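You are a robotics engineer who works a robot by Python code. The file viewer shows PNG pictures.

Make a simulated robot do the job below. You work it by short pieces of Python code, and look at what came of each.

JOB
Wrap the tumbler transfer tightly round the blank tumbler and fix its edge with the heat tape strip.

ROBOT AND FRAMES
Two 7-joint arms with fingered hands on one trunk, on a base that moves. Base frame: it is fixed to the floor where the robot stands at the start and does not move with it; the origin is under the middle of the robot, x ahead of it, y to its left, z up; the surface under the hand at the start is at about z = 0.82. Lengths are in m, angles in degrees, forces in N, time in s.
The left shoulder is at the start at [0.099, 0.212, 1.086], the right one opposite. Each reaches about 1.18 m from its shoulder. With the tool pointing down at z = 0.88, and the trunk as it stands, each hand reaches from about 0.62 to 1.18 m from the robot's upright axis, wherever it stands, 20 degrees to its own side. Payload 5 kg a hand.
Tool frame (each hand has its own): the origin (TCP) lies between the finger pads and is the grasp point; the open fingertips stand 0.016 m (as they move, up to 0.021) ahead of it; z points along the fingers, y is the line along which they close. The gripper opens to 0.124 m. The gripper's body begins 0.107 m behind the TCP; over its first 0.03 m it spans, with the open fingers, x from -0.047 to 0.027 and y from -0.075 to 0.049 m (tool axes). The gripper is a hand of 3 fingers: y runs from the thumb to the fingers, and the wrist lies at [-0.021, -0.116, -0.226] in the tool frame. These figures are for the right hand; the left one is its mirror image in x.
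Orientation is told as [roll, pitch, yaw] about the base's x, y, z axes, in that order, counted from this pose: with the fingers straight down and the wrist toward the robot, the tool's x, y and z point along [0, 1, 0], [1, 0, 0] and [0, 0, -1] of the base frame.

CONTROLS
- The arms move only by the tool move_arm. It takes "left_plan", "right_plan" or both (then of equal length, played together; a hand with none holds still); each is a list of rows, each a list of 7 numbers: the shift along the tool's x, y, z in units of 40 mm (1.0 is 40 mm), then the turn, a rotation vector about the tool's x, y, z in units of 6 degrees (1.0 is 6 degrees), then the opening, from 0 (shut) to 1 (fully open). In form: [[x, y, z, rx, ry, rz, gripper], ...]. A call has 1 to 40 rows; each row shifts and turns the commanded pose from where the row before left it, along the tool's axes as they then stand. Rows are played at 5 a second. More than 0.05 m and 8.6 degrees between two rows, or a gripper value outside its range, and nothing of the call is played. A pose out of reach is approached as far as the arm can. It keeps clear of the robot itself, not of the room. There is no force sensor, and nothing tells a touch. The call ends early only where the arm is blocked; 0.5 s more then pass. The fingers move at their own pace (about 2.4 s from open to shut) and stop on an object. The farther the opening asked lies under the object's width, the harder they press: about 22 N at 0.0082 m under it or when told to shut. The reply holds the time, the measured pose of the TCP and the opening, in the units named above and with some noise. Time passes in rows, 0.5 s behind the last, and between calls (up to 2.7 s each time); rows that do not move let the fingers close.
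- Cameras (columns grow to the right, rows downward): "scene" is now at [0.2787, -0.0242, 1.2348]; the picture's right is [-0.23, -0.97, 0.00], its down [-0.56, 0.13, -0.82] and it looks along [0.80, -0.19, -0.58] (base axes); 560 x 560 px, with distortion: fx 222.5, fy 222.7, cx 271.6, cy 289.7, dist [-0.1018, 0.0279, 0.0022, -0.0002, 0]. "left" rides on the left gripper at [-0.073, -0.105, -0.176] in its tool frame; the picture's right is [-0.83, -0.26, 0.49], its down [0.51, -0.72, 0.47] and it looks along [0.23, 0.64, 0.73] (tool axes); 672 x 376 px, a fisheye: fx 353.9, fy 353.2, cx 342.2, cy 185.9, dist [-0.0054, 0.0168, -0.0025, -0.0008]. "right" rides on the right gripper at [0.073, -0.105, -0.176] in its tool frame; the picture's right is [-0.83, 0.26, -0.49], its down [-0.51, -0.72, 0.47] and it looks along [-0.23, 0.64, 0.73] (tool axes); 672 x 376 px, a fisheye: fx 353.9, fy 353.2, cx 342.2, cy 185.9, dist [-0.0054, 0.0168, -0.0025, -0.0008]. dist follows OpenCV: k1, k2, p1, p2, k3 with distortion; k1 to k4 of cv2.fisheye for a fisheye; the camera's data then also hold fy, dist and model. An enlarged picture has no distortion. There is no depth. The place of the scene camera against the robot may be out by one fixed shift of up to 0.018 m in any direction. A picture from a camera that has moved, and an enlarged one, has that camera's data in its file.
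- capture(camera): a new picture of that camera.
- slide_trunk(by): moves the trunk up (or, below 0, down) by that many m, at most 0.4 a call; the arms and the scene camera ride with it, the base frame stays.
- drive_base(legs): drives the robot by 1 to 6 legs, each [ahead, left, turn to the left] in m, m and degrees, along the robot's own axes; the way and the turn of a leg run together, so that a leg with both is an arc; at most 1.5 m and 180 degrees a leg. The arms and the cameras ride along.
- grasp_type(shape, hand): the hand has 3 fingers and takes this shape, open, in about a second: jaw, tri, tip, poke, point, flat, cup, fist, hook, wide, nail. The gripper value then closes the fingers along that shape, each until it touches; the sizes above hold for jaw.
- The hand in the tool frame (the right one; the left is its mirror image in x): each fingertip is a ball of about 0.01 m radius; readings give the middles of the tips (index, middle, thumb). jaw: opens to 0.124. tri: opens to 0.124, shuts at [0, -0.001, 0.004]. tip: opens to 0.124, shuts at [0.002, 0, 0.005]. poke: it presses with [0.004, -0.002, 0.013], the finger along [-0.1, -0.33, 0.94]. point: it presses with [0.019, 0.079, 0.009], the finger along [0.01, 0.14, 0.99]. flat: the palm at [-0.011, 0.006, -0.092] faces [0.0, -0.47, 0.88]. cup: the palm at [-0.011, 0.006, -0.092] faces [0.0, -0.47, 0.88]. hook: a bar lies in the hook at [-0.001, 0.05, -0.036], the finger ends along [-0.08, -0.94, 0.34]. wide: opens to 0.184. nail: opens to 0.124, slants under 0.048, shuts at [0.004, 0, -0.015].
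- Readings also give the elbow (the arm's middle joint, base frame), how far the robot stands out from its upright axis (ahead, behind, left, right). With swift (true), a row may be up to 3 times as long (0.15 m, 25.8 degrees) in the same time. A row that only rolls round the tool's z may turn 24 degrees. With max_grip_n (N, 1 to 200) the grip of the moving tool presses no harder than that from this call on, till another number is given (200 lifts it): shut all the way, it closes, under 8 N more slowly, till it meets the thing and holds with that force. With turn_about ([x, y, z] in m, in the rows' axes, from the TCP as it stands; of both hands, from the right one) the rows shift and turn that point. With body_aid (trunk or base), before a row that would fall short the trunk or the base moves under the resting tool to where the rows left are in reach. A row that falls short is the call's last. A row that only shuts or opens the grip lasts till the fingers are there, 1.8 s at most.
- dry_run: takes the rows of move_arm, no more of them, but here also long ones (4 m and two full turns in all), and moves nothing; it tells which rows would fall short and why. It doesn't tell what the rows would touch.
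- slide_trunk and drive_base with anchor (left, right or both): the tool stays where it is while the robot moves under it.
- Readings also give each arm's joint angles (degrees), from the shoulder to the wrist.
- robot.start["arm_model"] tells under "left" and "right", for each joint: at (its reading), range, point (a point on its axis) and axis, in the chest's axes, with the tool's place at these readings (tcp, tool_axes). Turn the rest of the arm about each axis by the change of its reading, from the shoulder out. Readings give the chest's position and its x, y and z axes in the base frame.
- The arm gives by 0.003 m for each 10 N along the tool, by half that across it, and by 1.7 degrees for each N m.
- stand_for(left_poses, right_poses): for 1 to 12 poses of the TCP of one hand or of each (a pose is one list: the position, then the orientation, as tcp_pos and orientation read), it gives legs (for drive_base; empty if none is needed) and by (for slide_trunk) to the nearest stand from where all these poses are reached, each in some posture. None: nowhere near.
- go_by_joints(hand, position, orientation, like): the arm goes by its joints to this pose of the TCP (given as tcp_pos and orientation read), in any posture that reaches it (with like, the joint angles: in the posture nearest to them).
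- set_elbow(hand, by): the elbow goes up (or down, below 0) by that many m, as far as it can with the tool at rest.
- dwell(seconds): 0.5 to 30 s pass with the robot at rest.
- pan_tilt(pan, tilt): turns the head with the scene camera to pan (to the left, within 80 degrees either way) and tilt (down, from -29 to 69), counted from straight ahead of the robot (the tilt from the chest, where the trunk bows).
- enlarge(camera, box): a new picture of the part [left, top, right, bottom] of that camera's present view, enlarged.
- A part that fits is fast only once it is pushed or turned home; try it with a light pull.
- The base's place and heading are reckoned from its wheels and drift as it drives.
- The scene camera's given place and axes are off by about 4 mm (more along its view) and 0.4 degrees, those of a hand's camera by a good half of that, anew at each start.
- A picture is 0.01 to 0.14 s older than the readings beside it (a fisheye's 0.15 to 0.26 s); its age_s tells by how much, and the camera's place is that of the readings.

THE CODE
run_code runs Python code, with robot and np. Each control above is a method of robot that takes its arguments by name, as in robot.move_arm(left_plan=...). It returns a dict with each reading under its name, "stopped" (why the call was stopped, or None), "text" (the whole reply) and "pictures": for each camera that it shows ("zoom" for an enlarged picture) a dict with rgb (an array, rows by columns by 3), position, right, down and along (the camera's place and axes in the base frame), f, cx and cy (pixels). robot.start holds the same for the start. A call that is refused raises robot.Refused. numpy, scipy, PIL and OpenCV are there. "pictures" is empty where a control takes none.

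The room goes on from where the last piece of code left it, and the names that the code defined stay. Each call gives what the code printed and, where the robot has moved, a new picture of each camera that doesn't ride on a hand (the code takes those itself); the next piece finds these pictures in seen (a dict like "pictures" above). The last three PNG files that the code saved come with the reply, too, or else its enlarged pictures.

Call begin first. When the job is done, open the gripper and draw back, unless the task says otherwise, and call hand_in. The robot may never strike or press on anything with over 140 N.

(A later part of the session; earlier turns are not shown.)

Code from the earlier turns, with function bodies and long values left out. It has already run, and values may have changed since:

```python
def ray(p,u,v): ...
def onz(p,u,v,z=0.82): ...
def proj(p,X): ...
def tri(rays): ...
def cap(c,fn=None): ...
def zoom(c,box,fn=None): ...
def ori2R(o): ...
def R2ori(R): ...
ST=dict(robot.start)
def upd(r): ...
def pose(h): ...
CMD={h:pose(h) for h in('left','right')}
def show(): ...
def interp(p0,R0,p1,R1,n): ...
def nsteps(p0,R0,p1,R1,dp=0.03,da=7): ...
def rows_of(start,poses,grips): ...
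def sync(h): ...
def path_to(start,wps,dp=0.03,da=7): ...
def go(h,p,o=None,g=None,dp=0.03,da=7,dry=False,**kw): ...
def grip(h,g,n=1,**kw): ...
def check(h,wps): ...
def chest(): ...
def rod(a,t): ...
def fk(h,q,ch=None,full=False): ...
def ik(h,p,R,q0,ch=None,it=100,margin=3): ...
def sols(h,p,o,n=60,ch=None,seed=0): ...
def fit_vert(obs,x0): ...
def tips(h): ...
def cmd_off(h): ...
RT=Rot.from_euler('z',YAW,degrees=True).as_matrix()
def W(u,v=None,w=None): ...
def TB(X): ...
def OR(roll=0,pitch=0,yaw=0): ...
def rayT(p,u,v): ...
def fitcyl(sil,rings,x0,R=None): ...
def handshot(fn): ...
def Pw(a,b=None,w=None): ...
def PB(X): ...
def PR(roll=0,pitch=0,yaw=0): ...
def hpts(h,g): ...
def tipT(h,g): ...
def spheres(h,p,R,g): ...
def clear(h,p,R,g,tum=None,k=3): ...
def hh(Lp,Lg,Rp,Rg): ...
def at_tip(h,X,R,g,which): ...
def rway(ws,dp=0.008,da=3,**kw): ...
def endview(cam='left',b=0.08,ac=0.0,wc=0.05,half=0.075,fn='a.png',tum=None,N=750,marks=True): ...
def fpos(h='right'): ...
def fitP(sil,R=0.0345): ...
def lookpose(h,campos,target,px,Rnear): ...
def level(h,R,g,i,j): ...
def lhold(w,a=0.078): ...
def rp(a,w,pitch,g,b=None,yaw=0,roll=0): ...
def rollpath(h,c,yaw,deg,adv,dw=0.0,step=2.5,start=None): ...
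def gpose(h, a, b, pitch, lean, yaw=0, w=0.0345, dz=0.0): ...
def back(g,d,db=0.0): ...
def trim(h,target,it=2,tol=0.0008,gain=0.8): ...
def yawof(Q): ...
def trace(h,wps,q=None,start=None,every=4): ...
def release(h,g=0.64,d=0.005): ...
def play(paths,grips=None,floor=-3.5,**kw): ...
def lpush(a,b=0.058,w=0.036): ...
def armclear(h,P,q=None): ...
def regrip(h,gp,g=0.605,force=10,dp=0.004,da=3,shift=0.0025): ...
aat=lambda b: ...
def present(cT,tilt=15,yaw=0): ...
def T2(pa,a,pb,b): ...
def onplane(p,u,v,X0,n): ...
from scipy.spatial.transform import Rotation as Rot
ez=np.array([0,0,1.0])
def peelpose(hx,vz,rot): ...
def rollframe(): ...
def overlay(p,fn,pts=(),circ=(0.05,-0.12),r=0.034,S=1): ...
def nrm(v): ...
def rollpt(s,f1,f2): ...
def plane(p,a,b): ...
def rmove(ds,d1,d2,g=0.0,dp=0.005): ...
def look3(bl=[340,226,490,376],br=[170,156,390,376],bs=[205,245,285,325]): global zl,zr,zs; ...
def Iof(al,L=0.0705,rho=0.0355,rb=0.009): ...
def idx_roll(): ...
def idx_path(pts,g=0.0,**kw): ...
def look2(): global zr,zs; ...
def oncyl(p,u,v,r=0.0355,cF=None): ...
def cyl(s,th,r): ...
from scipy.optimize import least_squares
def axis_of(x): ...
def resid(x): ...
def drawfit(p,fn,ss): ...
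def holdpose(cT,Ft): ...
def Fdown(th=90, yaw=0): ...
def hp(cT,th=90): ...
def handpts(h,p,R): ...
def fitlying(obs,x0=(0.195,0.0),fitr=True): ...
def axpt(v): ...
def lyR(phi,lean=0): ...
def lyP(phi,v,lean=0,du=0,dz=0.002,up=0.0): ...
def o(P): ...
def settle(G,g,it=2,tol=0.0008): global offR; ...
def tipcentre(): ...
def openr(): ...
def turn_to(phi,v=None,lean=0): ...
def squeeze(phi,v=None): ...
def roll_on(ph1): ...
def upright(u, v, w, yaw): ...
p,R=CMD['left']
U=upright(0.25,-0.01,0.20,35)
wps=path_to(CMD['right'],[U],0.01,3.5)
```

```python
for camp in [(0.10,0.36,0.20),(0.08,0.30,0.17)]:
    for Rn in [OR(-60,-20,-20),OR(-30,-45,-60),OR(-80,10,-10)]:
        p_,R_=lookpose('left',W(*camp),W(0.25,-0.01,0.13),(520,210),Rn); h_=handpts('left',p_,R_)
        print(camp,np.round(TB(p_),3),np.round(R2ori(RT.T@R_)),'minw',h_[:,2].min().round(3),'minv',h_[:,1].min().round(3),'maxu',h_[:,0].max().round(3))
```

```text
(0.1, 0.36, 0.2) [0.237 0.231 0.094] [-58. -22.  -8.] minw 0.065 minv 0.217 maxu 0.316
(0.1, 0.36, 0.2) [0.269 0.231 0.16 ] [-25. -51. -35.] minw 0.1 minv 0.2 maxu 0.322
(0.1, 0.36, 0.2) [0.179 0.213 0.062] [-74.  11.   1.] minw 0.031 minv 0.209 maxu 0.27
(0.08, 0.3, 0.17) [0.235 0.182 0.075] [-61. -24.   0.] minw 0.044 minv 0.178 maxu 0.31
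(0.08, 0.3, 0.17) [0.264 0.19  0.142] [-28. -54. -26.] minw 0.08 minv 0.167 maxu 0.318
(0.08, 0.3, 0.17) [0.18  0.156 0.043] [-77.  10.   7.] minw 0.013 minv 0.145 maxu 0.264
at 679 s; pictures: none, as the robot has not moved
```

```python
p_,R_=lookpose('left',W(0.08,0.36,0.26),W(0.25,-0.01,0.13),(520,210),OR(-30,-45,-60)); h_=handpts('left',p_,R_); print(np.round(h_,3))
assert h_[:,2].min()>0.13
trace('left',[(p_,R_)],every=100)
go('left',p_,R_,g=0.75,dp=0.02,da=5)
upd(robot.dwell(seconds=0.6))
pl=cap('left','a.png'); q=proj(pl,W(0.25,-0.01,0.15))[0]; print(q)
zl=zoom('left',[int(q[0]-95),int(q[1]-95),int(q[0]+95),int(q[1]+95)],'b.png'); zs=zoom('scene',[240,255,305,320],'c.png'); zr=zoom('right',[130,130,376,376])
```

```text
[[0.295 0.207 0.25 ]
 [0.307 0.217 0.247]
 [0.213 0.276 0.145]
 [0.284 0.236 0.298]
 [0.19  0.315 0.174]
 [0.218 0.309 0.268]
 [0.128 0.457 0.266]
 [0.079 0.362 0.259]
 [0.188 0.394 0.26 ]]
   [ 66.  25.   1.  71. 125. -82. -66.] 0.0 elbow [-0.19  0.41  0.09] wrist [0.23 0.49 0.22]
   [ 56.  37.  -6.  94. 100. -55. -38.] 0.0 elbow [-0.28  0.49  0.09] wrist [0.13 0.46 0.27]
  left at [ 0.8427 -0.1176  1.0196] [-16.5 -45.5 -49.3] err mm [-1.3 -0.6 -0.8] deg [-0.3  0.   0.1] gap 0.0931 elbow [0.3634, 0.2128, 0.9047] q [55.7, 36.8, -5.4, 94.2, 99.3, -55.0, -38.4]
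[514.7898 194.6093]
at 683 s; pictures: scene, a.png, b.png, c.png
```

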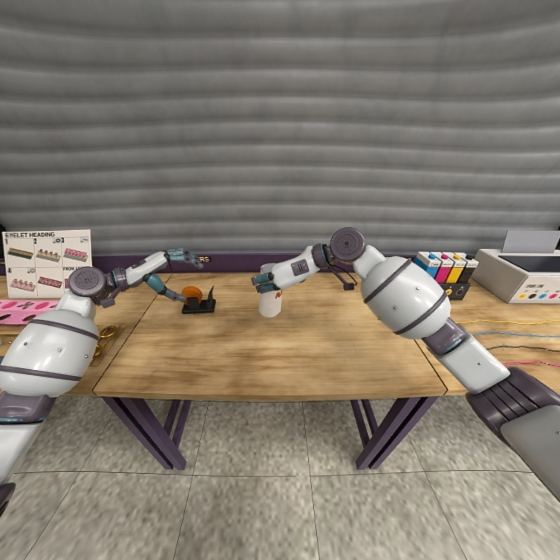

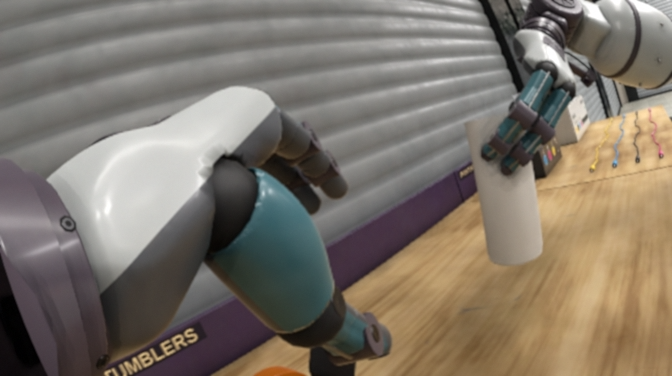

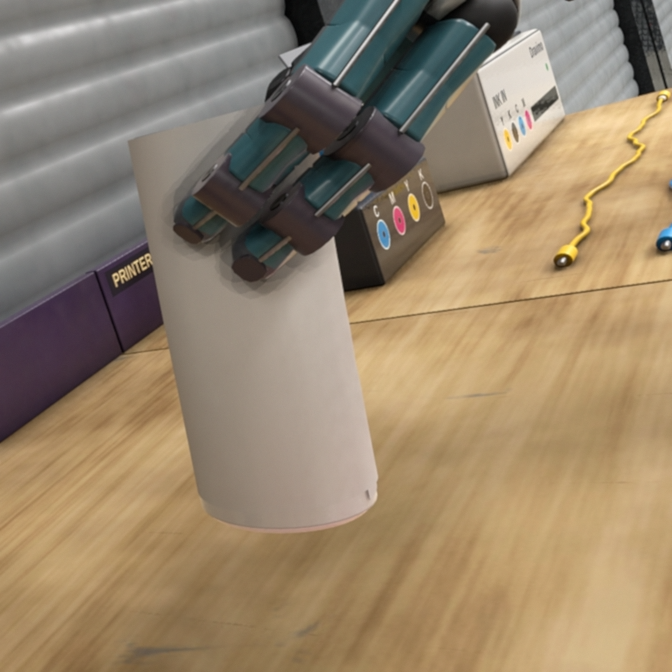

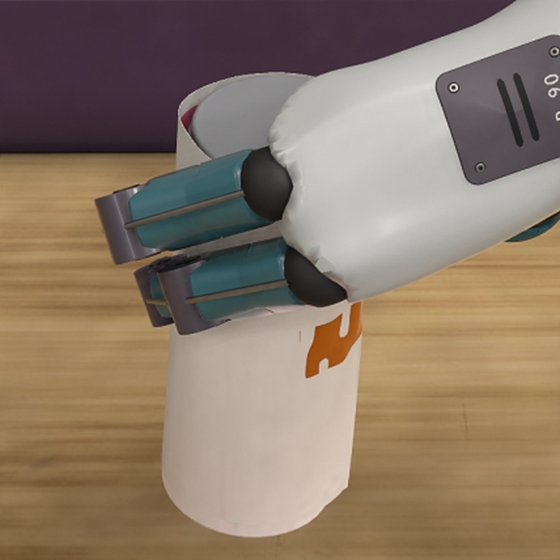

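```python
zsb=dict(zs); zsb['position']=np.array(zs['position'])-RT@np.array([0.003,0.0025,0.002])
obs=[(zl,uv) for uv in [(150,240),(174,370),(198,492),(341,275),(360,385),(376,478)]]+[(zr,uv) for uv in [(245,151),(400,166),(570,185),(185,363),(350,404),(490,436)]]+[(zsb,uv) for uv in [(169,350),(162,470),(360,350),(350,470)]]
def res(x):
    P0=W(x[0],x[1],0.15); a=RT@nrm(np.array([x[2],x[3],1])); out=[]
    for p,uv in obs:
        o_,d=ray(p,*uv); n=nrm(np.cross(d,a)); out.append(abs((o_-P0)@n)-0.035)
    return np.array(out)*1000
s=least_squares(res,[0.25,-0.01,0,0],x_scale=[.001,.001,.02,.02]); x=s.x; print(np.round(x,4),np.round(s.fun,1))
P0=W(x[0],x[1],0.15); aU=RT@nrm(np.array([x[2],x[3],1])); e1=nrm(np.cross(aU,RT[:,0])); e2=np.cross(aU,e1); Fu=np.c_[aU,e1,e2]
for n,uv,r in [('bottom rim',(295,532),0.034),('paper bottom',(295,527),0.035),('paper bottom',(240,521),0.035),('paper top',(190,126),0.035)]:
    print(n,oncyl(zl,*uv,r=r,cF=(P0,Fu)))
print(TB(pose('right')[0]))
```

```text
[ 0.2569 -0.0075 -0.0914 -0.0743] [-1.1 -0.   0.5 -1.6 -2.  -2.4  0.7  0.6 -0.1 -2.5 -1.  -0.6  0.3  0.5
  1.3  3.9]
bottom rim (np.float64(-0.0725), 23.3)
paper bottom (np.float64(-0.0699), 23.9)
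paper bottom (np.float64(-0.0687), -9.8)
paper top (np.float64(0.0927), 9.2)
[ 0.2504 -0.0036  0.1987]
at 683 s; pictures: none, as the robot has not moved
```

```python
pR,RR=pose('right')
botT=RR.T@(P0-0.072*aU-pR); axU=RR.T@aU
rv=np.cross(aU,ez); Rc=Rot.from_rotvec(nrm(rv)*np.arcsin(np.linalg.norm(rv))*0.92).as_matrix()
offR=pose('right')[0]-CMD['right'][0]
R1=Rc@CMD['right'][1]
p1=W(0.25,-0.01,0.025)-(Rc@RR)@botT-offR
play({'right':path_to(CMD['right'],[(p1,R1)],0.008,1.5)},{'right':0.0})
upd(robot.dwell(seconds=0.6))
pl=cap('left'); q=proj(pl,W(0.25,-0.01,0.10))[0]
zl=zoom('left',[int(q[0]-95),int(q[1]-95),int(q[0]+95),int(q[1]+95)],'a.png'); zs=zoom('scene',[238,272,308,342],'b.png'); zr=zoom('right',[130,130,376,376],'c.png')
```

```text
right at [ 0.7958 -0.3608  0.9654] [-49.    0.6 114.8] err mm [ 2.1 -1.7 -0.4] deg [-0.1 -0.2 -0.5] gap 0.0595 elbow [0.3346, -0.7331, 0.9888] q [79.5, 31.7, -44.6, 94.4, 91.2, -63.8, -100.6]
at 685 s; pictures: scene, a.png, b.png, c.png
```

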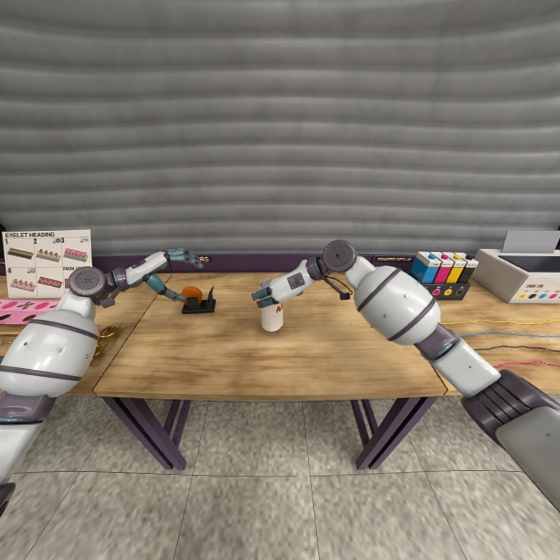

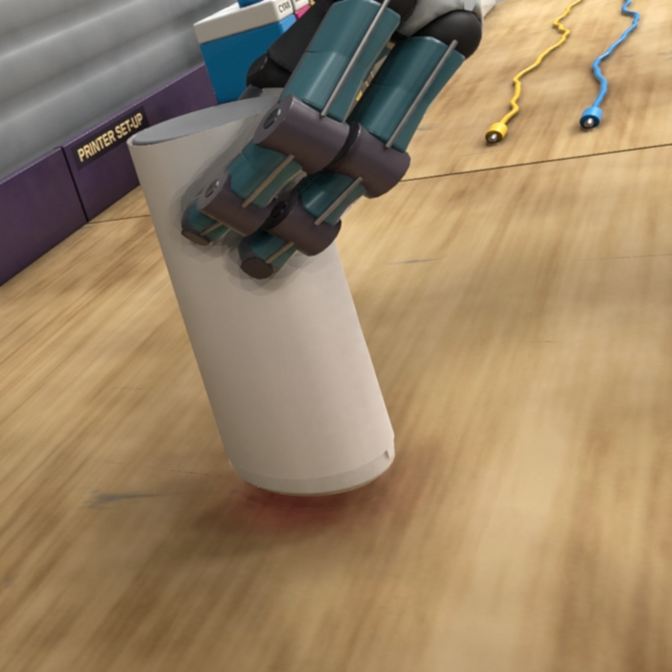

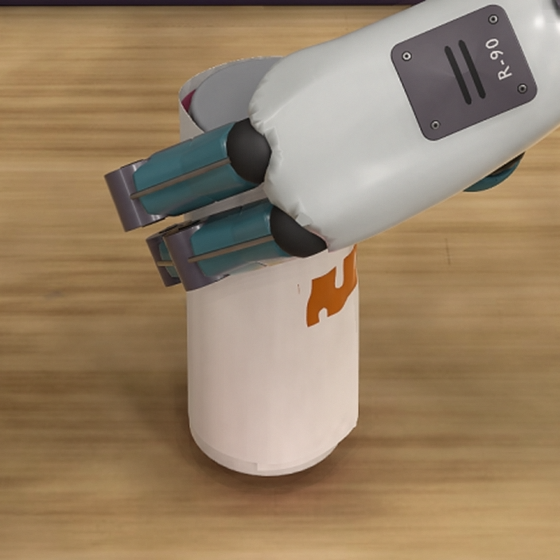

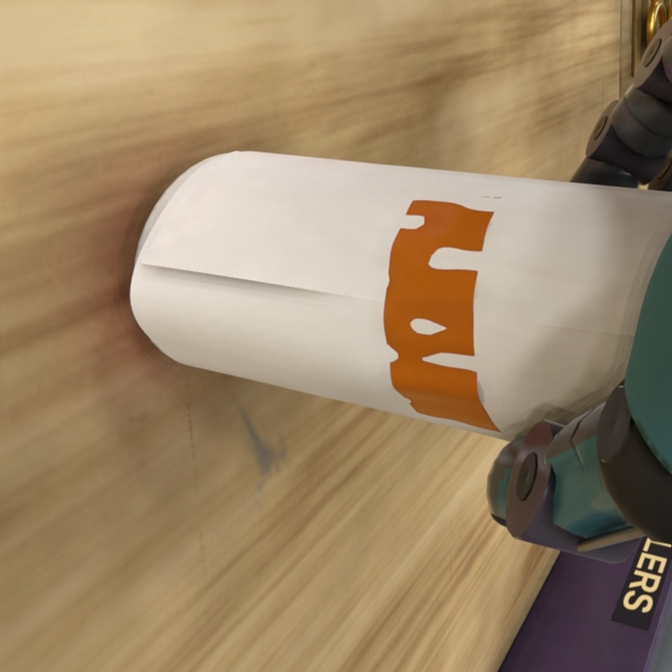

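```python
zsb=dict(zs); zsb['position']=np.array(zs['position'])-RT@np.array([0.003,0.0025,0.002])
obs=[(zl,uv) for uv in [(128,143),(175,292),(229,460),(337,247),(367,345),(394,440)]]+[(zr,uv) for uv in [(245,151),(400,166),(570,183),(185,363),(350,403),(490,435)]]+[(zsb,uv) for uv in [(186,300),(189,425),(357,260),(358,415)]]
def res(x):
    P0=W(x[0],x[1],0.10); a=RT@nrm(np.array([x[2],x[3],1])); out=[]
    for p,uv in obs:
        o_,d=ray(p,*uv); n=nrm(np.cross(d,a)); out.append(abs((o_-P0)@n)-x[4])
    return np.array(out)*1000
s=least_squares(res,[0.25,-0.01,0,0,0.035],x_scale=[.001,.001,.02,.02,.001]); x=s.x; print(np.round(x,4),np.round(s.fun,1))
P0=W(x[0],x[1],0.10); aU=RT@nrm(np.array([x[2],x[3],1])); e1=nrm(np.cross(aU,RT[:,0])); e2=np.cross(aU,e1); Fu=np.c_[aU,e1,e2]
for n,uv,r in [('bottom rim',(320,493),0.034),('paper bottom',(315,481),0.035),('paper top',(180,141),0.035),('tail corner',(389,458),0.035)]:
    print(n,oncyl(zl,*uv,r=r,cF=(P0,Fu)))
for n,uv,r in [('bottom rim',(272,476),0.034),('outer paper bottom',(250,462),0.035),('tail bottom',(262,470),0.035)]:
    print(n,oncyl(zsb,*uv,r=r,cF=(P0,Fu)))
print(TB(pose('right')[0]))
```

```text
[ 0.2489 -0.0102 -0.0109  0.0019  0.0346] [-0.6  0.3  1.  -1.7 -1.8 -2.6  1.2  0.9  0.6 -2.7 -1.1 -0.4 -0.1  0.7
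  1.7  4.5]
bottom rim (np.float64(-0.0736), 20.4)
paper bottom (np.float64(-0.0673), 19.8)
paper top (np.float64(0.0899), 4.2)
tail corner (np.float64(-0.0675), 73.8)
bottom rim (np.float64(-0.0826), 92.2)
outer paper bottom (np.float64(-0.074), 76.8)
tail bottom (np.float64(-0.078), 85.2)
[ 0.2472 -0.0047  0.1448]
at 685 s; pictures: none, as the robot has not moved
```

```python
p,R=CMD['right']
play({'right':[(p-d*ez,R) for d in (0.005,0.010,0.014,0.017,0.019,0.021)]},{'right':0.0})
upd(robot.dwell(seconds=0.5))
print(TB(pose('right')[0]),ST['right_fingertips'])
def lookU():
    global zl,zs,zr
    pl=cap('left'); q=proj(pl,W(0.25,-0.01,0.085))[0]
    zl=zoom('left',[int(q[0]-85),int(q[1]-85),int(q[0]+85),int(q[1]+85)],'a.png'); zs=zoom('scene',[238,278,308,348],'b.png'); zr=zoom('right',[130,130,376,376],'c.png')
lookU()
```

```text
right at [ 0.796  -0.3611  0.947 ] [-49.1   0.6 114.8] err mm [ 2.3 -2.   2.2] deg [-0.  -0.3 -0.5] gap 0.0593 elbow [0.3331, -0.7359, 0.9801] q [78.5, 31.8, -45.3, 93.7, 91.2, -62.6, -102.2]
[ 0.2467 -0.0046  0.1269] [[0.0082, 0.0375, 0.0058], [-0.0161, 0.0321, 0.0051], [0.0003, -0.0491, 0.0027]]
at 687 s; pictures: scene, a.png, b.png, c.png
```

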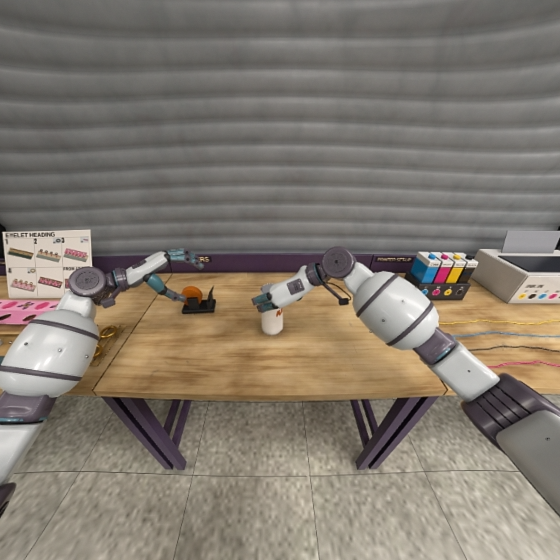

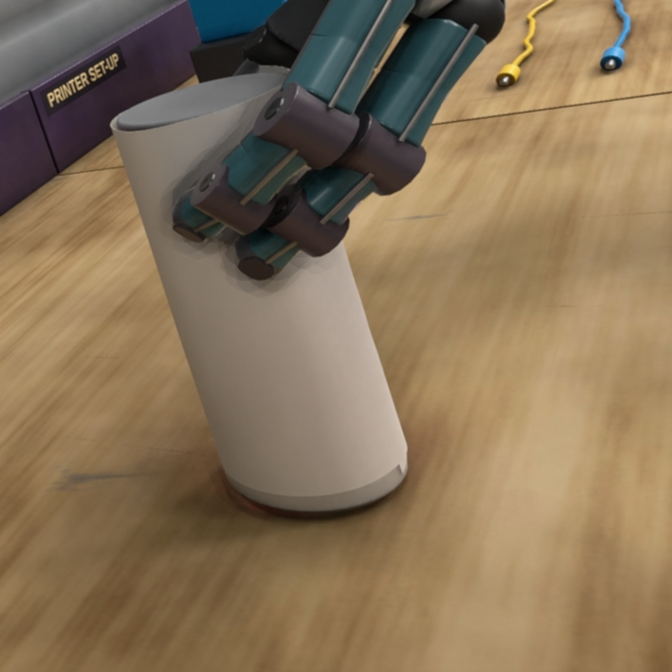

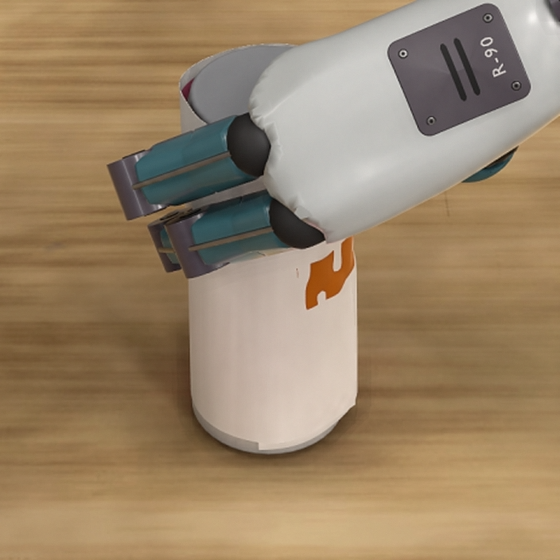

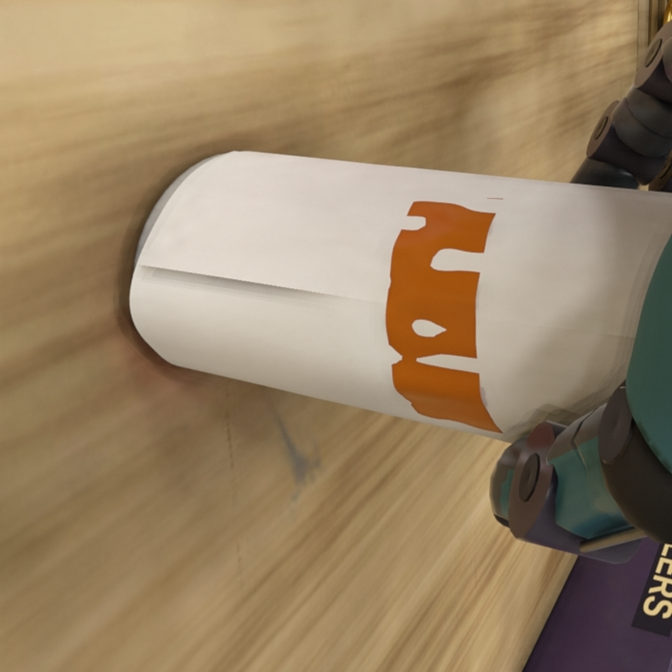

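```python
grip('right',0.0,n=4,max_grip_n=5)
print(TB(pose('right')[0]),ST['right_fingertips'])
p,R=CMD['right']
play({'right':[(p-d*ez,R) for d in (0.001,0.002,0.002)]},{'right':0.0})
upd(robot.dwell(seconds=0.5))
print(TB(pose('right')[0]),ST['right_fingertips'])
lookU()
```

```text
right at [ 0.7968 -0.3613  0.9466] [-49.2   0.7 114.9] err mm [ 3.1 -2.2  1.8] deg [-0.1 -0.4 -0.4] gap 0.0612 elbow [0.3309, -0.7327, 0.98] q [78.5, 31.8, -45.3, 93.7, 91.2, -62.6, -102.3]
[ 0.2475 -0.0046  0.1266] [[0.0082, 0.0375, 0.0058], [-0.0161, 0.0324, 0.005], [-0.0001, -0.0496, 0.0036]]
  right at [ 0.7971 -0.3604  0.946 ] [-49.2   0.6 114.9] err mm [ 3.4 -1.3  3.2] deg [ 0.  -0.4 -0.4] gap 0.0613 elbow [0.3313, -0.7326, 0.978] q [78.3, 31.7, -45.3, 93.7, 91.2, -62.5, -102.4]
[ 0.2475 -0.0037  0.1256] [[0.0082, 0.0375, 0.0058], [-0.0161, 0.0324, 0.005], [-0.0009, -0.05, 0.0038]]
at 690 s; pictures: scene, a.png, b.png, c.png
```

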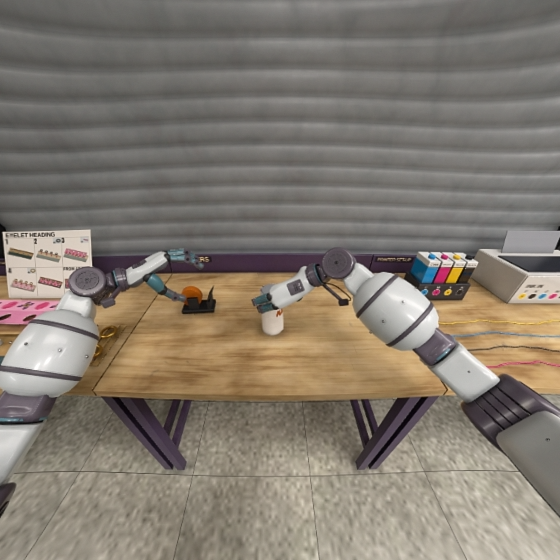

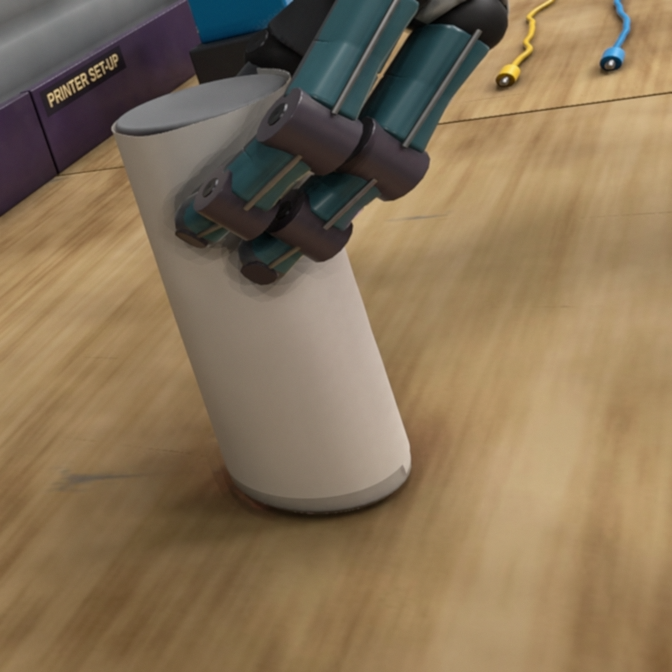

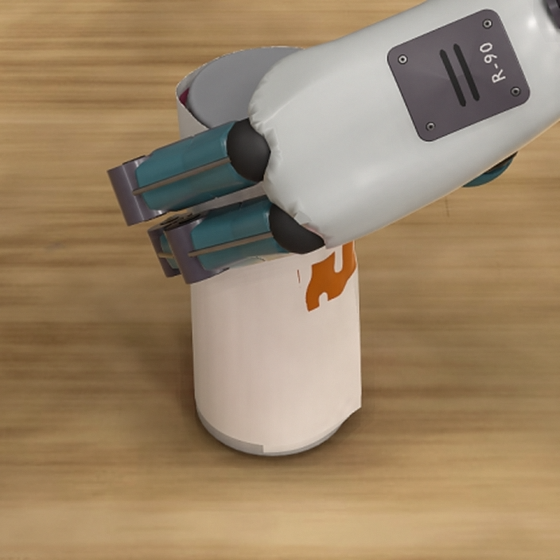

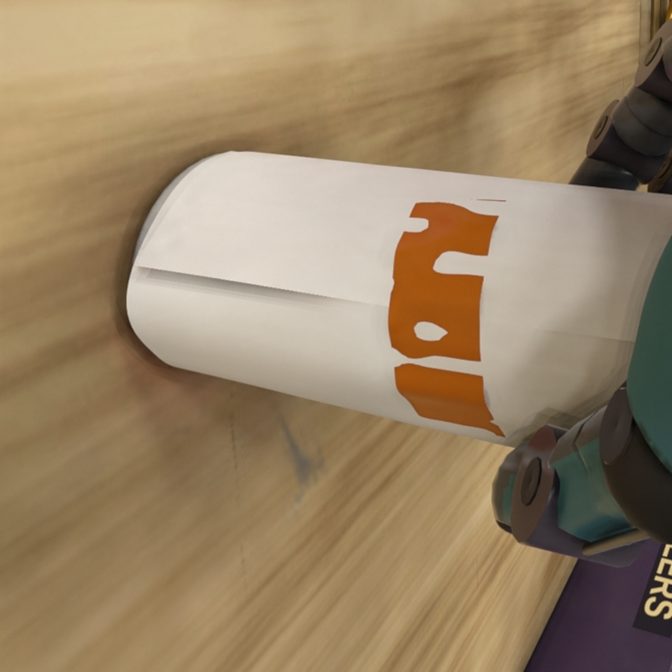

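```python
grip('right',0.0,n=3,max_grip_n=2.5)
print(TB(pose('right')[0]),ST['right_fingertips'])
p,R=CMD['right']
play({'right':[(p-d*ez,R) for d in (0.001,0.002,0.003,0.003)]},{'right':0.0})
upd(robot.dwell(seconds=0.5))
print(TB(pose('right')[0]),ST['right_fingertips'])
lookU()
```

```text
right at [ 0.7973 -0.3609  0.9441] [-49.1   0.6 114.7] err mm [ 3.6 -1.8  1.3] deg [-0.  -0.3 -0.6] gap 0.0614 elbow [0.3321, -0.7341, 0.9786] q [78.3, 31.8, -45.3, 93.8, 91.2, -62.5, -102.3]
[ 0.2479 -0.0041  0.1241] [[0.0082, 0.0375, 0.0058], [-0.0161, 0.0324, 0.005], [-0.001, -0.0501, 0.0031]]
  right at [ 0.7971 -0.3614  0.9433] [-49.2   0.7 114.9] err mm [ 3.4 -2.3  3.5] deg [-0.1 -0.4 -0.4] gap 0.0614 elbow [0.3286, -0.7328, 0.9798] q [78.1, 31.7, -45.3, 93.6, 91.2, -62.4, -102.6]
[ 0.2479 -0.0046  0.1232] [[0.0082, 0.0375, 0.0058], [-0.0161, 0.0324, 0.005], [-0.0023, -0.0504, 0.003]]
at 692 s; pictures: scene, a.png, b.png, c.png
```

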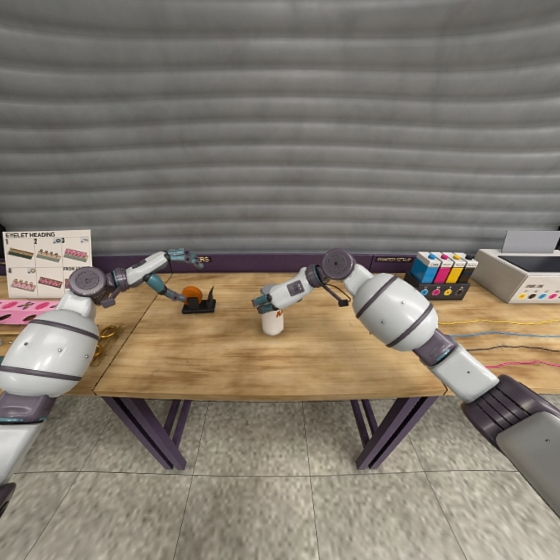

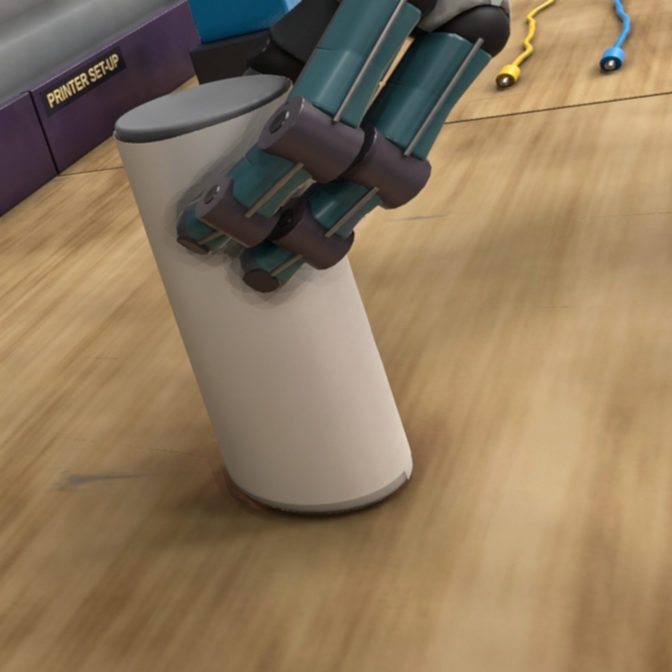

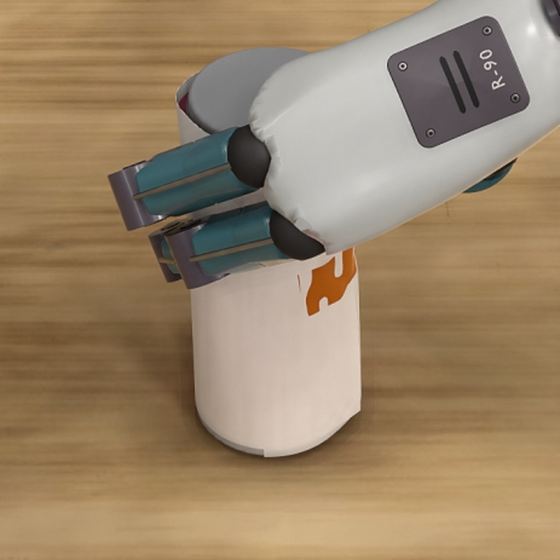

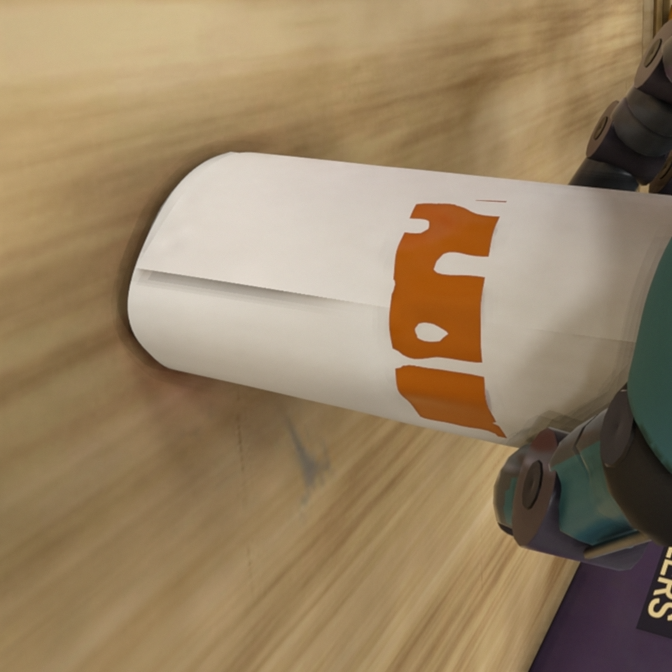

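```python
p,R=CMD['right']
play({'right':[(p-d*ez,R) for d in (0.001,0.0015,0.0015,0.0015,0.0,-0.001)]},{'right':0.0})
print(TB(pose('right')[0]))
grip('right',0.58,n=2,max_grip_n=10); grip('right',0.72,n=2); print(ST['right_fingertips'])
p,R=CMD['right']
play({'right':[(p-0.003*R[:,1],R),(p-0.006*R[:,1],R),(p-0.006*R[:,1],R)]},{'right':0.9})
upd(robot.dwell(seconds=0.5)); print(ST['right_fingertips'])
lookU()
```

```text
right at [ 0.7967 -0.3607  0.9417] [-49.1   0.6 114.9] err mm [ 3.  -1.6  0.9] deg [-0.  -0.3 -0.4] gap 0.0614 elbow [0.3311, -0.7328, 0.9794] q [78.1, 31.7, -45.3, 93.6, 91.1, -62.4, -102.6]
[ 0.2473 -0.004   0.1217]
  right at [ 0.7975 -0.361   0.94  ] [-49.    0.7 114.9] err mm [ 3.8 -1.9 -0.8] deg [-0.2 -0.3 -0.4] gap 0.0749 elbow [0.3311, -0.7328, 0.9794] q [78.1, 31.7, -45.3, 93.5, 91.1, -62.5, -102.6]
  right at [ 0.7974 -0.3608  0.9398] [-49.    0.6 114.9] err mm [ 3.7 -1.7 -1. ] deg [-0.1 -0.2 -0.4] gap 0.0915 elbow [0.3311, -0.7328, 0.9794] q [78.1, 31.7, -45.3, 93.5, 91.1, -62.5, -102.6]
[[0.009, 0.0546, 0.0053], [-0.0156, 0.0534, 0.0054], [0.0001, -0.0559, 0.004]]
  right at [ 0.7994 -0.366   0.94  ] [-49.    0.7 114.9] err mm [ 3.2 -1.5 -0.9] deg [-0.2 -0.3 -0.4] gap 0.1136 elbow [0.3288, -0.7353, 0.9758] q [78.1, 31.8, -45.0, 93.1, 91.5, -62.8, -103.3]
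[[0.0087, 0.0653, 0.0053], [-0.0162, 0.0648, 0.0049], [-0.0005, -0.067, 0.004]]
at 697 s; pictures: scene, a.png, b.png, c.png
```

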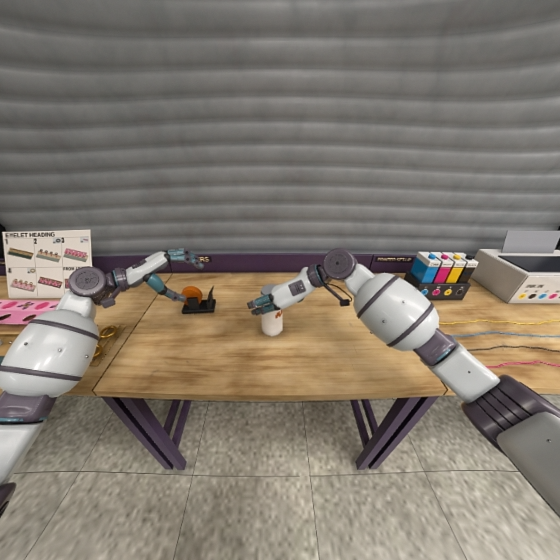

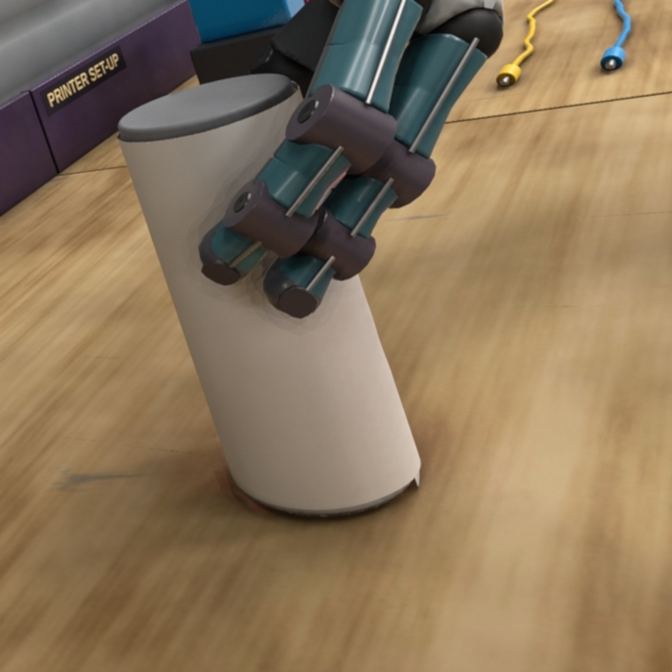

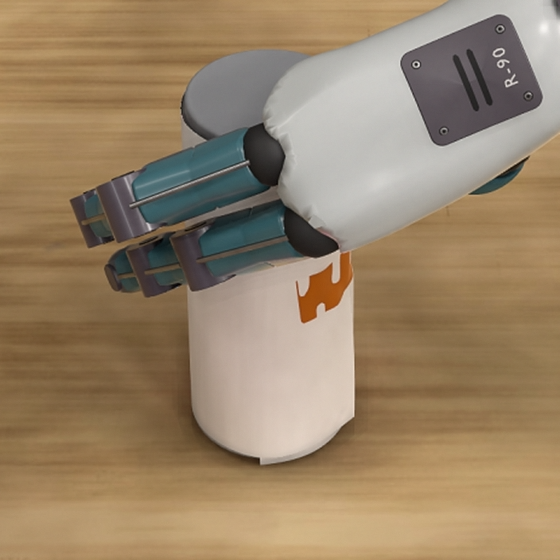

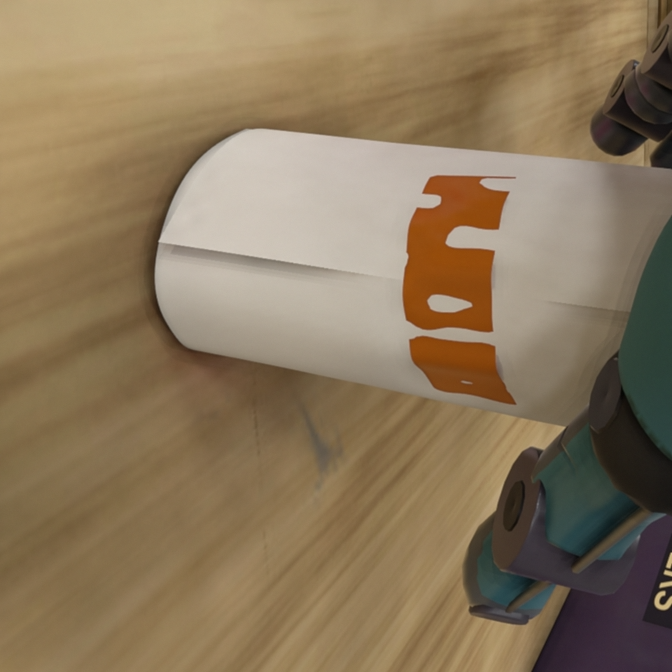

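```python
p,R=CMD['right']
play({'right':path_to(CMD['right'],[(p-0.13*R[:,2],R)],0.012,4)},{'right':0.9})
upd(robot.dwell(seconds=1.0))
pl=cap('left'); q=proj(pl,W(0.25,-0.01,0.085))[0]
zl=zoom('left',[int(q[0]-85),int(q[1]-85),int(q[0]+85),int(q[1]+85)],'a.png'); zs=zoom('scene',[238,275,308,345],'b.png')
pr=cap('right'); q=proj(pr,W(0.25,-0.01,0.09))[0]; print(q)
y1=min(376,int(q[1]+100)); zr=zoom('right',[int(q[0]-100),y1-200,int(q[0]+100),y1],'c.png')
```

```text
right at [ 0.7083 -0.4061  1.0254] [-49.    0.7 114.8] err mm [ 0.8 -0.4 -1. ] deg [-0.2 -0.3 -0.5] gap 0.1139 elbow [0.2804, -0.8024, 1.0106] q [77.7, 42.4, -40.3, 109.0, 95.4, -65.1, -93.6]
[244.1366 293.6195]
at 701 s; pictures: scene, a.png, b.png, c.png
```

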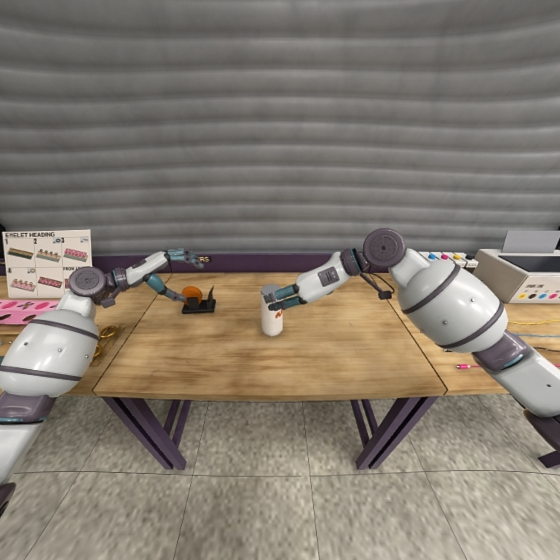

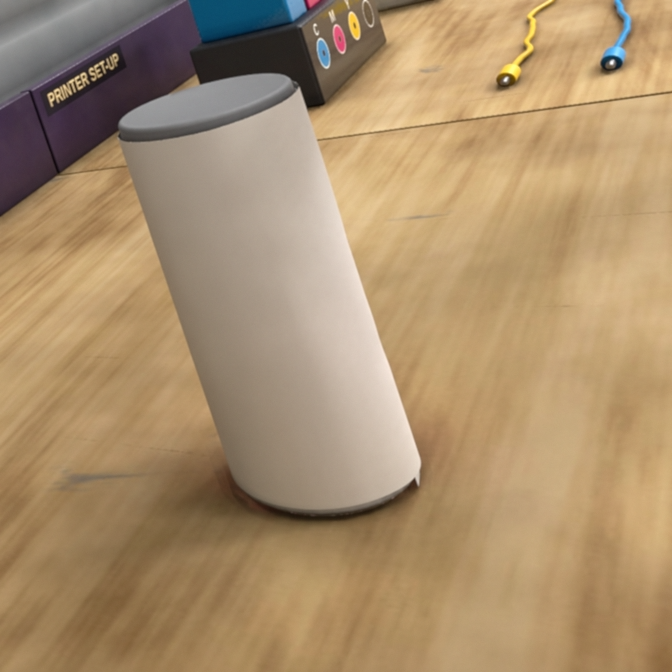

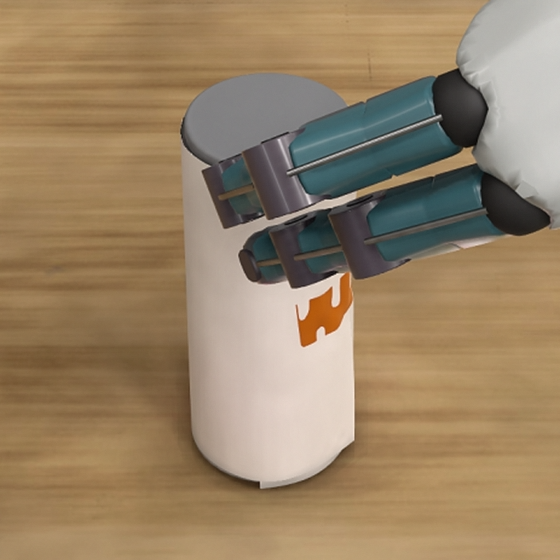

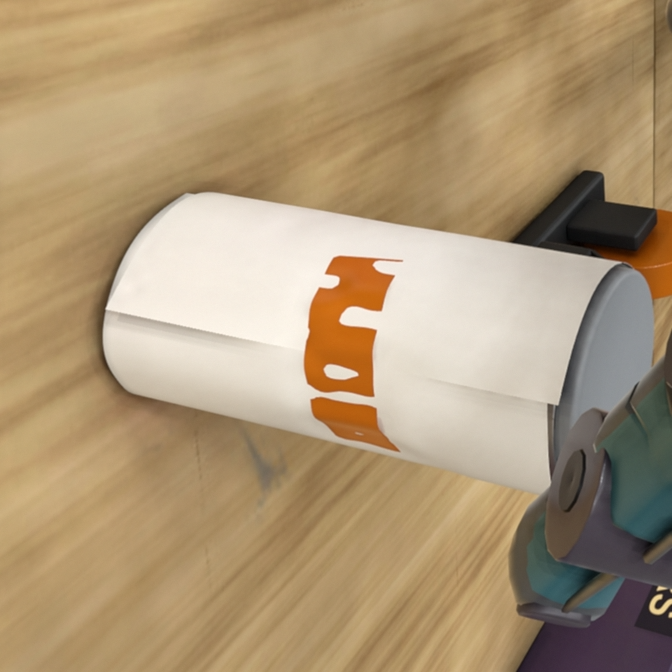

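```python
best=None
for Rn in [OR(0,0,30),OR(0,20,50),OR(-20,0,90),OR(0,30,0),CMD['right'][1]]:
    p_,R_=lookpose('right',W(0.249,-0.009,0.50),W(0.249,-0.009,0.17),(190,240),Rn); h_=handpts('right',p_,R_)
    print(np.round(TB(p_),3),np.round(R2ori(RT.T@R_)),'minw',h_[:,2].min().round(3))
    trace('right',[(CMD['right'][0]+0.1*ez,CMD['right'][1]),(p_,R_)],every=100)
```

```text
[ 0.321 -0.065  0.304] [-4. 21. 29.] minw 0.272
   [ 80.  42. -40. 109.  97. -67. -92.] 0.0 elbow [-0.18 -0.52  0.2 ] wrist [ 0.11 -0.25  0.4 ]
   [ 113.   17.  -58.   65.   65. -100.    9.] 0.0 elbow [-0.02 -0.33  0.38] wrist [ 0.3  -0.08  0.56]
[ 0.336 -0.038  0.304] [-4. 21. 49.] minw 0.272
   [ 80.  42. -40. 109.  97. -67. -92.] 0.0 elbow [-0.18 -0.52  0.2 ] wrist [ 0.11 -0.25  0.4 ]
   [115.  14. -61.  58.  71. -96. -11.] 0.0 elbow [-0.02 -0.3   0.4 ] wrist [ 0.32 -0.06  0.56]
[0.331 0.031 0.304] [-4. 21. 93.] minw 0.272
   [ 80.  42. -40. 109.  97. -67. -92.] 0.0 elbow [-0.18 -0.52  0.2 ] wrist [ 0.11 -0.25  0.4 ]
   [118.   6. -64.  48.  83. -97. -53.] 0.0001 elbow [-0.01 -0.24  0.42] wrist [0.34 0.   0.56]
[ 0.282 -0.094  0.304] [-4. 21. -2.] minw 0.272
   [ 80.  42. -40. 109.  97. -67. -92.] 0.0 elbow [-0.18 -0.52  0.2 ] wrist [ 0.11 -0.25  0.4 ]
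   [ 108.   21.  -53.   77.   56. -110.   41.] 0.0 elbow [-0.03 -0.36  0.35] wrist [ 0.26 -0.1   0.56]
[0.285 0.075 0.304] [ -4.  21. 134.] minw 0.272
   [ 80.  42. -40. 109.  97. -67. -92.] 0.0 elbow [-0.18 -0.52  0.2 ] wrist [ 0.11 -0.25  0.4 ]
   [ 118.    4.  -66.   53.   91. -105.  -85.] 0.0001 elbow [-0.01 -0.22  0.42] wrist [0.31 0.06 0.56]
at 701 s; pictures: none, as the robot has not moved
```

```python
p_,R_=lookpose('right',W(0.249,-0.009,0.50),W(0.249,-0.009,0.17),(190,240),OR(0,20,60))
wps=path_to(CMD['right'],[(CMD['right'][0]+0.13*ez,CMD['right'][1]),(p_,R_)],0.025,5)
print(min(handpts('right',*w_)[:,2].min() for w_ in wps[5:]))
play({'right':wps},{'right':0.9})
upd(robot.dwell(seconds=0.8))
pr=cap('right','a.png'); q=proj(pr,W(0.249,-0.009,0.17))[0]; print(q)
zr=zoom('right',[int(q[0]-55),int(q[1]-55),int(q[0]+55),int(q[1]+55)],'b.png'); zs=zoom('scene',[238,275,308,345],'c.png')
```

```text
0.27197014247251683
  right at [ 0.8867 -0.3963  1.1246] [-3.9 20.9 48.5] err mm [ 2.3 -1.6  1. ] deg [ 0.1 -0.2 -0.4] gap 0.1139 elbow [0.4967, -0.5926, 1.2254] q [115.6, 11.4, -60.7, 54.8, 72.8, -95.4, -20.6]
[187.7917 239.2581]
at 707 s; pictures: scene, a.png, b.png, c.png
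```

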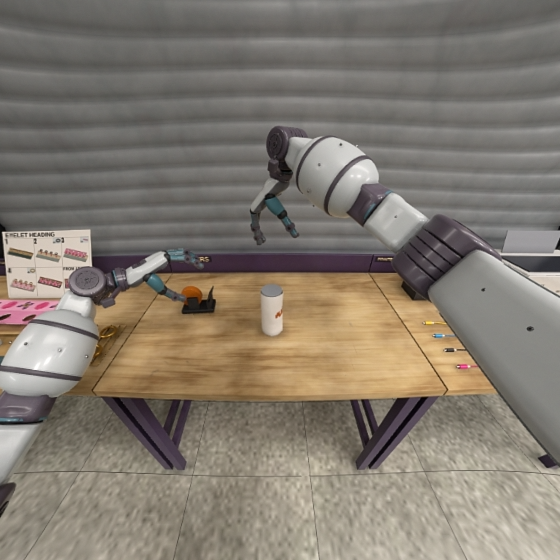

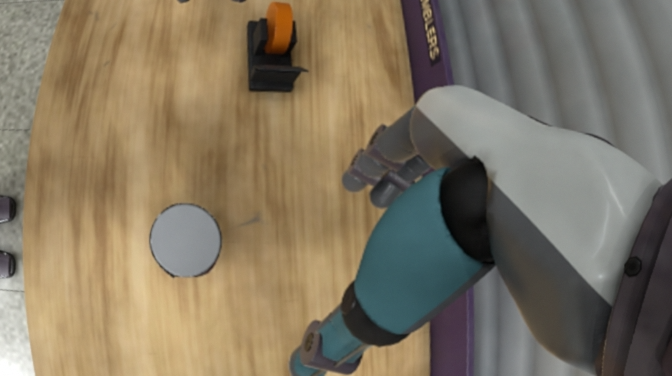

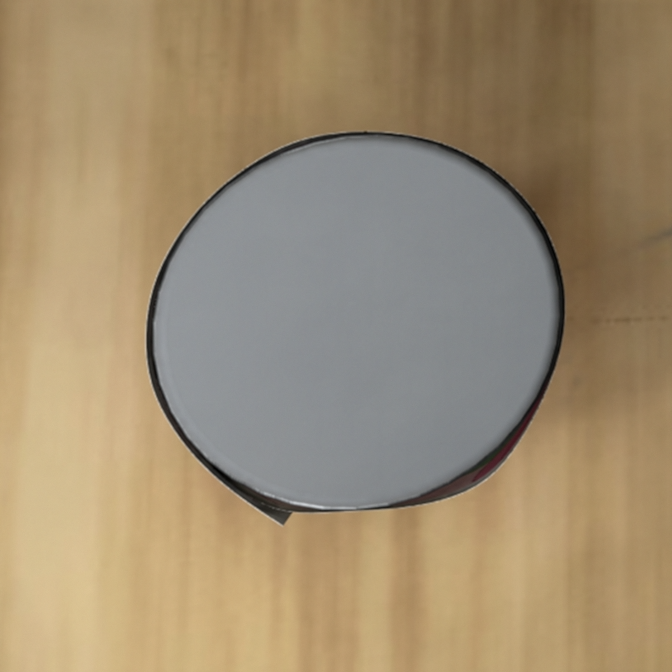

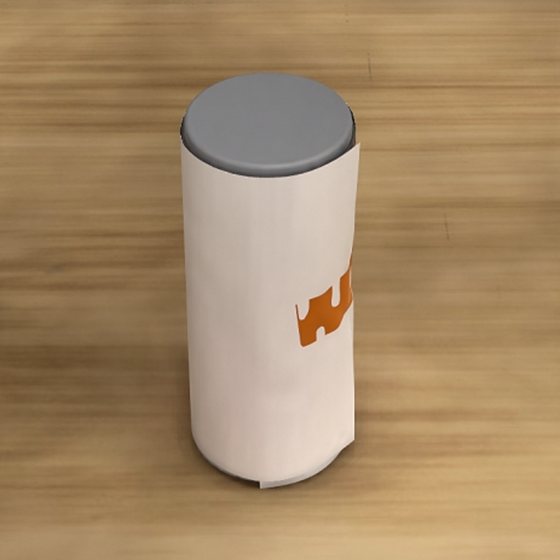

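```python
zs0=zs
Rb=(W(0.10,-0.27,0.30),OR(0,-10,45)); Lb=(W(0.10,0.30,0.28),OR(-15,-30,-45))
trace('right',[Rb],every=100); trace('left',[Lb],every=100)
go('right',*Rb,g=1.0,dp=0.025,da=5)
go('left',*Lb,g=1.0,dp=0.02,da=5)
zs0=zoom('scene',[238,275,308,345])
pr=cap('right'); q=proj(pr,W(0.249,-0.009,0.085))[0]; print(q)
bx=[int(q[0]-70),int(q[1]-70),int(q[0]+70),int(q[1]+70)]
zr0=zoom('right',bx)
upd(robot.dwell(seconds=25))
zs=zoom('scene',[238,275,308,345],'a.png'); zr=zoom('right',bx,'b.png'); zoom('scene',[165,265,235,335],'c.png')
print(np.abs(zs0['rgb'].astype(int)-zs['rgb']).mean(),np.abs(zr0['rgb'].astype(int)-zr['rgb']).mean())
```

```text
[113.  17. -59.  64.  74. -95. -17.] 0.0 elbow [-0.02 -0.33  0.39] wrist [ 0.3  -0.08  0.55]
   [ 82.  66. -33. 119.  88. -70.   0.] 0.0 elbow [-0.3  -0.65  0.3 ] wrist [ 0.01 -0.39  0.5 ]
   [ 55.  40.  -5.  97.  99. -56. -35.] 0.0 elbow [-0.29  0.51  0.1 ] wrist [0.11 0.46 0.29]
   [ 50.  56.   2. 111. 104. -66. -20.] 0.0 elbow [-0.35  0.6   0.17] wrist [0.01 0.5  0.41]
  right at [ 0.6075 -0.5978  1.1209] [  0.  -10.1  35.2] err mm [0.8 0.3 0.9] deg [ 0.1 -0.1 -0.1] gap 0.1228 elbow [0.1487, -0.9049, 1.1324] q [82.8, 66.7, -34.8, 118.7, 88.3, -68.6, 0.2]
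  left at [ 0.7026 -0.0352  1.0997] [-15.2 -30.  -54.3] err mm [-0.2  1.  -0.3] deg [-0.1  0.1  0.3] gap 0.1225 elbow [0.3056, 0.3374, 0.9951] q [49.2, 56.1, 2.1, 111.6, 104.4, -65.6, -19.7]
[259.8786 153.5688]
1.0708492772108844 8.43638319042895
at 738 s; pictures: scene, a.png, b.png, c.png
```

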